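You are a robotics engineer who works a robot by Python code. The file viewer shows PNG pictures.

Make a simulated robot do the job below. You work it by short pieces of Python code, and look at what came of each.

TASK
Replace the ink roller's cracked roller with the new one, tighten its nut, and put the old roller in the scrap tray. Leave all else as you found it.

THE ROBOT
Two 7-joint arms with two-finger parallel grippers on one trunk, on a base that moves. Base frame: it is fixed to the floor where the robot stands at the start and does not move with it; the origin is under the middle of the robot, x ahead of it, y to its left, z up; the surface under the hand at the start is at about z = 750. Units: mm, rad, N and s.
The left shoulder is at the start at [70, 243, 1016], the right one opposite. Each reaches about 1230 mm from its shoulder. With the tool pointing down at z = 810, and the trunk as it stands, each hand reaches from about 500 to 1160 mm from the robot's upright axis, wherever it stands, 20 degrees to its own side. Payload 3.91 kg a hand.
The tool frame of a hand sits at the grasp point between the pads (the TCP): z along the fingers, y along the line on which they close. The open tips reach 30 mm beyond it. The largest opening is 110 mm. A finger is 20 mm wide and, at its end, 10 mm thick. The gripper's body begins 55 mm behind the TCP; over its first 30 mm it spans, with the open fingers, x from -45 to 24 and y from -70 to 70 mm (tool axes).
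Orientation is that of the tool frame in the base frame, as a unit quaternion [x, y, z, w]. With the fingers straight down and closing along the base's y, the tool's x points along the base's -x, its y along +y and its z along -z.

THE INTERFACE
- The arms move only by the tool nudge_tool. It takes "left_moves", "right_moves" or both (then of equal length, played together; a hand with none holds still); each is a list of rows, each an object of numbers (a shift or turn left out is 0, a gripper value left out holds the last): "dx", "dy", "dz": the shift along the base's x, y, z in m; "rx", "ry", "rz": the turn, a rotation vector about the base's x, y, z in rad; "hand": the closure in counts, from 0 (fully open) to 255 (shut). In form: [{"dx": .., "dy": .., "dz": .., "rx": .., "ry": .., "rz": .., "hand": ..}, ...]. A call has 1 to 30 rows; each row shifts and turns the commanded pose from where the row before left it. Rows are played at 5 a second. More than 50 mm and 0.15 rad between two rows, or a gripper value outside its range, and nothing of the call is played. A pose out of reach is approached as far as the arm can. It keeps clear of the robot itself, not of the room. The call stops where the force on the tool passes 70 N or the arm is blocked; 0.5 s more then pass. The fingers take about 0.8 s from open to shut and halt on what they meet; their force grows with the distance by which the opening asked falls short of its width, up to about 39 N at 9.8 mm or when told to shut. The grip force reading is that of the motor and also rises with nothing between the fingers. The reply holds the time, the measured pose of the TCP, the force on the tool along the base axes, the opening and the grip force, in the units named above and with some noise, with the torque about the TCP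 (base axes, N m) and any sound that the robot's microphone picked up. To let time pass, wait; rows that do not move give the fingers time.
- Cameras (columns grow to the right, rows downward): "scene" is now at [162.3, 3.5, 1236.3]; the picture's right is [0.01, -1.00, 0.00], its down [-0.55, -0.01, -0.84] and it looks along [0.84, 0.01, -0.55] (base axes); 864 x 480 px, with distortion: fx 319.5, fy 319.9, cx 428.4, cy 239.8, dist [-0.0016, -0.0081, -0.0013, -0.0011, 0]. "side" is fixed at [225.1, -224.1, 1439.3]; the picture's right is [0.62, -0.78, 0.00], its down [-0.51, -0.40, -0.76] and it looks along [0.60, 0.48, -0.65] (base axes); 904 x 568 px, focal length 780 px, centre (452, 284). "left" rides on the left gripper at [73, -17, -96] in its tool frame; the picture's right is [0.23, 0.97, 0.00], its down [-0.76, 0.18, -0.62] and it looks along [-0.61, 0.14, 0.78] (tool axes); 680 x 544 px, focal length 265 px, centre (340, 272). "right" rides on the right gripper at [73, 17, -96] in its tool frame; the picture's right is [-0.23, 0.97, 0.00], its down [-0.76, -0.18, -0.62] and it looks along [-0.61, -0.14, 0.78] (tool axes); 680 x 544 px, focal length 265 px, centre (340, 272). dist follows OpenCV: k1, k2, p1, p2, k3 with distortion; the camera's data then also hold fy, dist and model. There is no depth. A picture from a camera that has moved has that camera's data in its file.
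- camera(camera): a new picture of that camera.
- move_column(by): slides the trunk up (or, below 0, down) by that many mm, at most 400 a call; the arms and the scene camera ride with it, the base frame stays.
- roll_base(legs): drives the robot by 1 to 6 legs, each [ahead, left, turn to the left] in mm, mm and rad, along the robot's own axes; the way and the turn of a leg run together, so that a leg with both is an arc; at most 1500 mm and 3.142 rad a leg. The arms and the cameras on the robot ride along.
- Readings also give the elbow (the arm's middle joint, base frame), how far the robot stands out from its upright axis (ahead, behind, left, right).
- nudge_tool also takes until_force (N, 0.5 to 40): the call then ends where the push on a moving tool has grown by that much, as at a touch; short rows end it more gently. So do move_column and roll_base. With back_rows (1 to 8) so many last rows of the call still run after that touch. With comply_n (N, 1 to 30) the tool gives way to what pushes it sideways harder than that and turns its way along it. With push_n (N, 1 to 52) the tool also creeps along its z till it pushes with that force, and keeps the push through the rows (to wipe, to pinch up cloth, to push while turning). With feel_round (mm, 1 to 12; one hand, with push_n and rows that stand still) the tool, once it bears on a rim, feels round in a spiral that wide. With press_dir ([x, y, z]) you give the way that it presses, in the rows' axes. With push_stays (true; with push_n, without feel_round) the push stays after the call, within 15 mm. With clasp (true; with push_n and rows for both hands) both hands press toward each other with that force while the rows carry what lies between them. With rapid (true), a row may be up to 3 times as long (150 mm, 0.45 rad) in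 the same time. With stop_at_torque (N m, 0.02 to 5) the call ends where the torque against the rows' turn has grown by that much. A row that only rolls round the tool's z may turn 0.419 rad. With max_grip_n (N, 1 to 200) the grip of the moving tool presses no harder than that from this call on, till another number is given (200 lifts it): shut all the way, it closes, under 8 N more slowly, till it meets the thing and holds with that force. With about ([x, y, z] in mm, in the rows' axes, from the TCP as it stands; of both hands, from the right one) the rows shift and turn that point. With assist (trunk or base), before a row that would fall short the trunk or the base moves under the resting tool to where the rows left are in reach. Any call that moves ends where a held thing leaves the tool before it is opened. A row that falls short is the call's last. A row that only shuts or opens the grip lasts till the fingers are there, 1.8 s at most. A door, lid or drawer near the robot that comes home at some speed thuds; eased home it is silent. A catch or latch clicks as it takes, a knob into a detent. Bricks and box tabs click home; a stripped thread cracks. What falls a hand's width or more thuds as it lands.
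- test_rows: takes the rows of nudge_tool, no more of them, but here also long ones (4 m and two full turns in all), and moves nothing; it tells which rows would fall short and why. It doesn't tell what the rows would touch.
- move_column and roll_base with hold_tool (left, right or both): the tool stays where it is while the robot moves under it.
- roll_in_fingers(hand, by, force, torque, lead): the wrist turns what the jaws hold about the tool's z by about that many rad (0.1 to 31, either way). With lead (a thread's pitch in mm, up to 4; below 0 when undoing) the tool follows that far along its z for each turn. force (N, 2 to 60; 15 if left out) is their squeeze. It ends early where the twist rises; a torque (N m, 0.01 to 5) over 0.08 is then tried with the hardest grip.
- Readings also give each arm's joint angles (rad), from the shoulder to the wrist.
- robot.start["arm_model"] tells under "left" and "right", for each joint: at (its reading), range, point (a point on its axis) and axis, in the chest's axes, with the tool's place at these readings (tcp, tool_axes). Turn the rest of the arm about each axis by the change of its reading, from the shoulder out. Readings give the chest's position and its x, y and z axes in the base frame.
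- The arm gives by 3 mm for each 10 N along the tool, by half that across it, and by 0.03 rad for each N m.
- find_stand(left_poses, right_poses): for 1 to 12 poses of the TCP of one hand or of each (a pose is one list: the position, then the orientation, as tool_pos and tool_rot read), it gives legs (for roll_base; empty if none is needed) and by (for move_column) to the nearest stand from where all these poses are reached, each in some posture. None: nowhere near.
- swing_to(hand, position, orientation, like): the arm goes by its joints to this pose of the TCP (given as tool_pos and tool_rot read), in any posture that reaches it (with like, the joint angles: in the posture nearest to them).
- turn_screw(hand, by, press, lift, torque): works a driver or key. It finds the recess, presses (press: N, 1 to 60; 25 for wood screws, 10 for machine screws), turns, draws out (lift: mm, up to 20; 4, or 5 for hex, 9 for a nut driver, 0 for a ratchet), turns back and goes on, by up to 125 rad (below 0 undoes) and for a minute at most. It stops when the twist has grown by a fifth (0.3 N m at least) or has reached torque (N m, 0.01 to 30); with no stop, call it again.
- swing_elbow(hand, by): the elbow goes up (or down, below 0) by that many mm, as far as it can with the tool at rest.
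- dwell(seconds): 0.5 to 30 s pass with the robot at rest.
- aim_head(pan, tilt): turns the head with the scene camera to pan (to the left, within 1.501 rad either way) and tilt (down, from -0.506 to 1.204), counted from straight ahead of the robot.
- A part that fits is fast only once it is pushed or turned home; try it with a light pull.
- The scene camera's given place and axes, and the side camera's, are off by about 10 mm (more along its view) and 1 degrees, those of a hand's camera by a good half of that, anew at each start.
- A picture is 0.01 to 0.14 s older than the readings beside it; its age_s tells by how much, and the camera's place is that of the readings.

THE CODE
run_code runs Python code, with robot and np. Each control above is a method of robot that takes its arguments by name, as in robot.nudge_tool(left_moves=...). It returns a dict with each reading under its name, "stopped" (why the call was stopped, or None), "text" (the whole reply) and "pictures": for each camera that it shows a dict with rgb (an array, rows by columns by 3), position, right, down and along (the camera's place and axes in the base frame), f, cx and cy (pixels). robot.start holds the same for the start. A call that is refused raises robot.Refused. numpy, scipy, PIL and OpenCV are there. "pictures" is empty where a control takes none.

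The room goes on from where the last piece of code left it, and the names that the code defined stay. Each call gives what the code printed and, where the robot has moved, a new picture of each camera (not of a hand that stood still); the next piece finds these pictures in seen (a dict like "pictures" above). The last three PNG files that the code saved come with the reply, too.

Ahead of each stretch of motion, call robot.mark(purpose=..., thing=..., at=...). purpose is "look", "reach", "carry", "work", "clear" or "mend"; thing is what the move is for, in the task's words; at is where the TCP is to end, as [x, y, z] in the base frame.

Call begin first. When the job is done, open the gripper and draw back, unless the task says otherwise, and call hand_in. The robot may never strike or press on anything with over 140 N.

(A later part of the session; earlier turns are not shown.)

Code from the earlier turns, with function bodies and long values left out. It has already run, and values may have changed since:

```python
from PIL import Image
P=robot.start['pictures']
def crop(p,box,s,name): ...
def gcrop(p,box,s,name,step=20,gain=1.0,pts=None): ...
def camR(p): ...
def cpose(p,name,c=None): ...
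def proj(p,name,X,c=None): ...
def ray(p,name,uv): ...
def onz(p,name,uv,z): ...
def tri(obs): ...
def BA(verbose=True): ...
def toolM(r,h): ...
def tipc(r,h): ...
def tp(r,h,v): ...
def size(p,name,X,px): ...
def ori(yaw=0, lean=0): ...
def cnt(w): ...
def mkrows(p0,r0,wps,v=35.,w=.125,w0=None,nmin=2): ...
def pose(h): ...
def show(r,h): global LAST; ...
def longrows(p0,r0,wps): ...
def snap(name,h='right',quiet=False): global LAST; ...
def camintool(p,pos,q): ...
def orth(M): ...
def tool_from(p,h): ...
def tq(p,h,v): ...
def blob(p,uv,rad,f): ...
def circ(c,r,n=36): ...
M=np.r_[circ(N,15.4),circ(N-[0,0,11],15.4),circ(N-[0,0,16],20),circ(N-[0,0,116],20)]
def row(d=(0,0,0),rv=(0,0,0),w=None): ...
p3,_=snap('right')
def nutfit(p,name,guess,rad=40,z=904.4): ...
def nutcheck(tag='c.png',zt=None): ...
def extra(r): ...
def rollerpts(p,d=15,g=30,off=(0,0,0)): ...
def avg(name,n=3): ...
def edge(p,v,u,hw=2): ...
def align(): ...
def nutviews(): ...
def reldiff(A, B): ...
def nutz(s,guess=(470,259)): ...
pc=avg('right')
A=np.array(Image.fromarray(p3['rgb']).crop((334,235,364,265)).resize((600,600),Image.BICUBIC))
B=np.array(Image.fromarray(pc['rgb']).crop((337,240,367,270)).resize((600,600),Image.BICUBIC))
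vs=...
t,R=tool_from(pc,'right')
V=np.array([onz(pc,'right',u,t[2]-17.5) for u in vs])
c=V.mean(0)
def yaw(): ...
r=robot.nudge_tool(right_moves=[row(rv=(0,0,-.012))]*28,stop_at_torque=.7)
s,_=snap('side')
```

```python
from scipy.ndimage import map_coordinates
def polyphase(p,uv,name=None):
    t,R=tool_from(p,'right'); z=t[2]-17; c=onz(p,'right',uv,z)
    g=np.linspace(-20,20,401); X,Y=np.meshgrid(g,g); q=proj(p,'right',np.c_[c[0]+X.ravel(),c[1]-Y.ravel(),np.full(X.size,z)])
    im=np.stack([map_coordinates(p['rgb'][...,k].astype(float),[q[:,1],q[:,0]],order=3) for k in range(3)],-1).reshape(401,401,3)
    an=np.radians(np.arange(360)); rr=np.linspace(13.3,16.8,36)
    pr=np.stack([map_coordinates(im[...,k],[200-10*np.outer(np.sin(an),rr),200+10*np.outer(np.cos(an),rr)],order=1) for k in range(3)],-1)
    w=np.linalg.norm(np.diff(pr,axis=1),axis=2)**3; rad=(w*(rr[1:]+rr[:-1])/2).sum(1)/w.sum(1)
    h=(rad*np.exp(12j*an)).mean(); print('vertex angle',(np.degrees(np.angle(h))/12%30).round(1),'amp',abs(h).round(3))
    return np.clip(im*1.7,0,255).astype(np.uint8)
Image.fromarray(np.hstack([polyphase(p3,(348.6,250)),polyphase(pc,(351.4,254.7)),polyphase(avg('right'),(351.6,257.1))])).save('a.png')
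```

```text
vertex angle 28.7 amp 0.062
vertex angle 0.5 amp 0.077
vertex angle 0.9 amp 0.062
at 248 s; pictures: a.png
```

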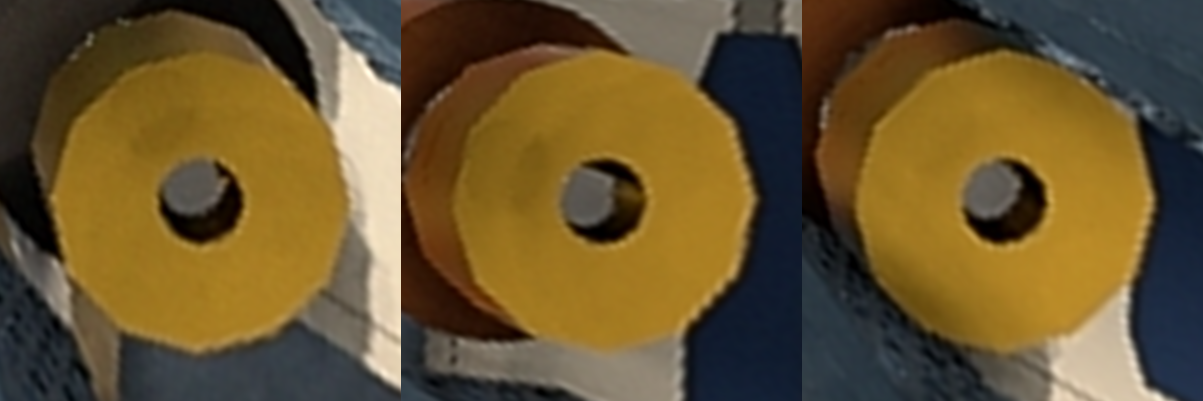

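```python
robot.mark(purpose='clear',thing="ink roller's nut",at=[715,-40,1100])
r=robot.nudge_tool(right_moves=[row(w=52)]); show(r,'right'); assert r['right_gripper_width']>45
p0,r0=pose('right')
r=robot.nudge_tool(right_moves=mkrows(p0,r0,[(p0+[0,0,55],None,60),((715,-40,1100),None,100)],w0=52,v=40)); show(r,'right'); extra(r)
s=avg('side'); l=avg('left')
Image.fromarray(np.clip(np.vstack([P['side']['rgb'][170:520,200:780],s['rgb'][170:520,200:780]])*1.7,0,255).astype(np.uint8)).resize((1160,1400),Image.BICUBIC).save('a.png')
Image.fromarray(np.clip(np.hstack([P['side']['rgb'][240:360,435:505],s['rgb'][240:360,435:505]])*1.9,0,255).astype(np.uint8)).resize((1260,1080),Image.BICUBIC).save('b.png')
```

```text
t 249.0 stopped None {'tool_pos': [751.9, 168.3, 921.5], 'tool_rot': [0.287, 0.958, -0.002, -0.002], 'ft_force': [-0.3, 0.5, -0.3], 'mean force': [0.13, 0.36, -0.33], 'wrist_torque': [0.01, -0.01, -0.02], 'gripper_width': 51.9, 'grip_force': 0.1, 'joint angles': [1.503, 0.208, -1.567, 1.576, -1.644, 1.559, -1.189], 'elbow': [605.2, -317.0, 1127.4]} toolz [-0.005  -0.0027 -1.    ] {}
t 252.0 stopped None {'tool_pos': [714.6, -40.0, 1101.3], 'tool_rot': [0.29, 0.957, 0.0, -0.001], 'ft_force': [-0.2, 0.4, 0.3], 'wrist_torque': [-0.03, 0.0, -0.02], 'gripper_width': 101.0, 'grip_force': 0.0, 'joint angles': [1.658, 0.581, -1.424, 1.873, -1.447, 1.728, -1.248], 'elbow': [542.2, -506.6, 1213.0]} toolz [-1.9e-03  6.0e-04 -1.0e+00] {}
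{'stopped': None, 't': 252.0, "right joints allow a turn about the tool's z of": [4.712, -1.745]}
at 252 s; pictures: scene, right, side, a.png, b.png
```

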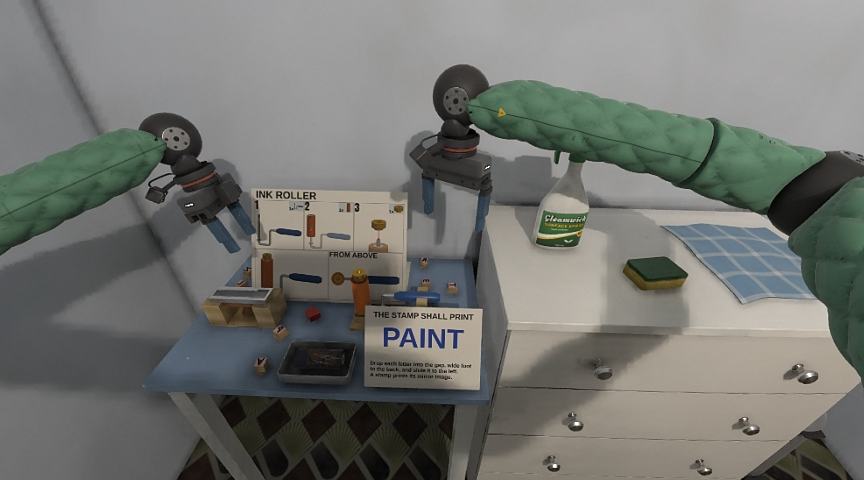

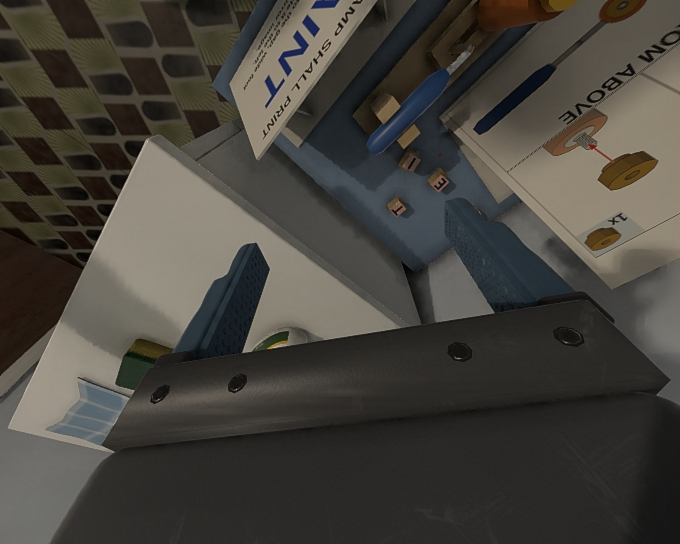

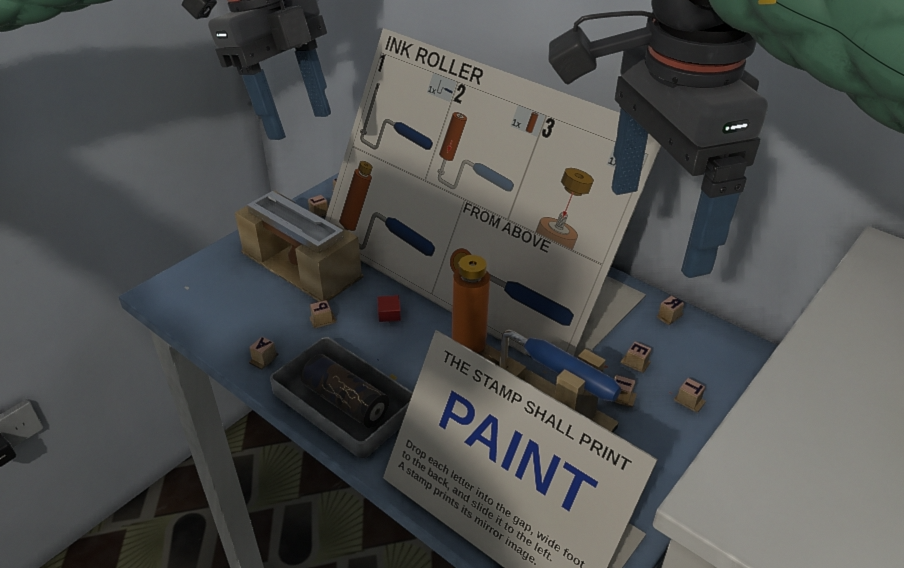

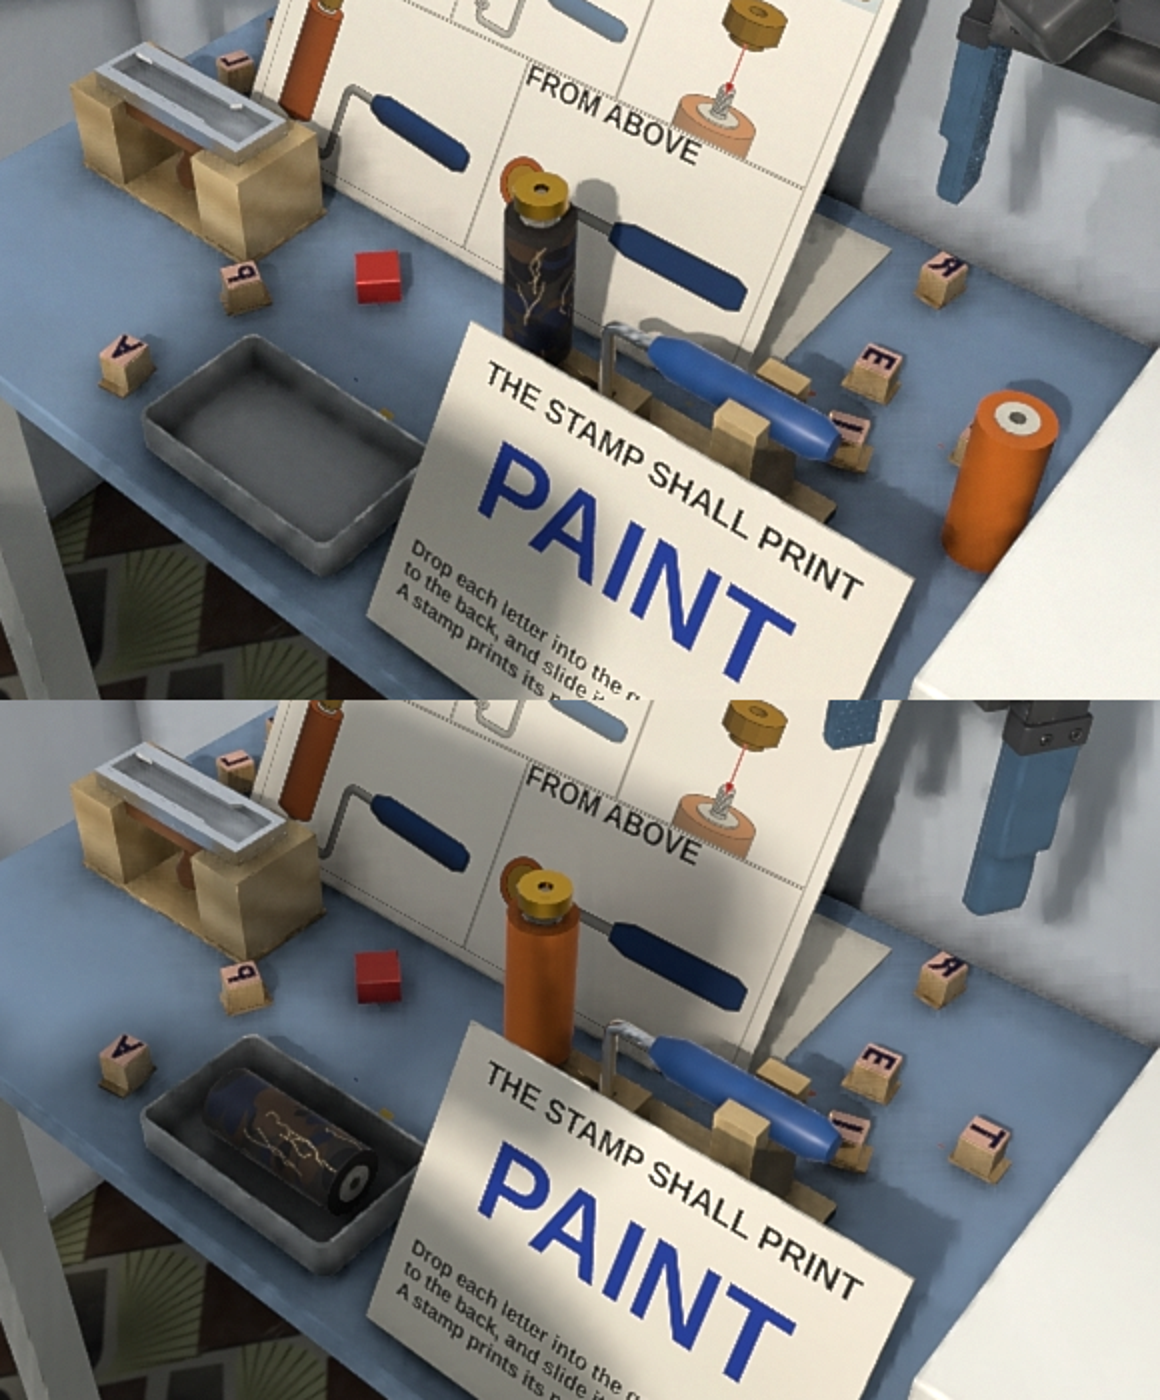

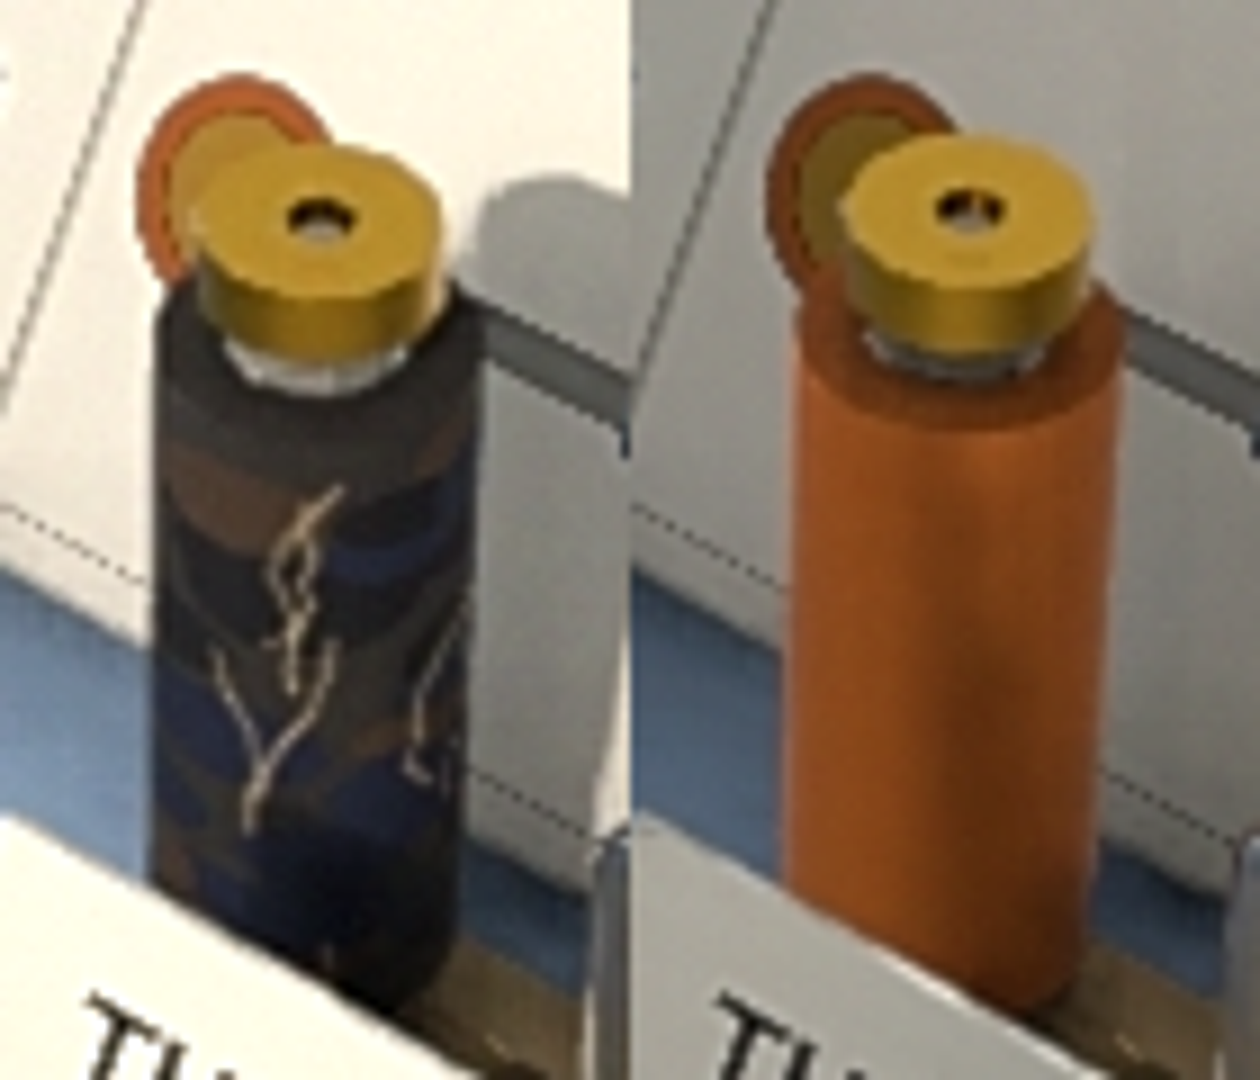

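Request:
hand_in()

```text
Handed in.
```

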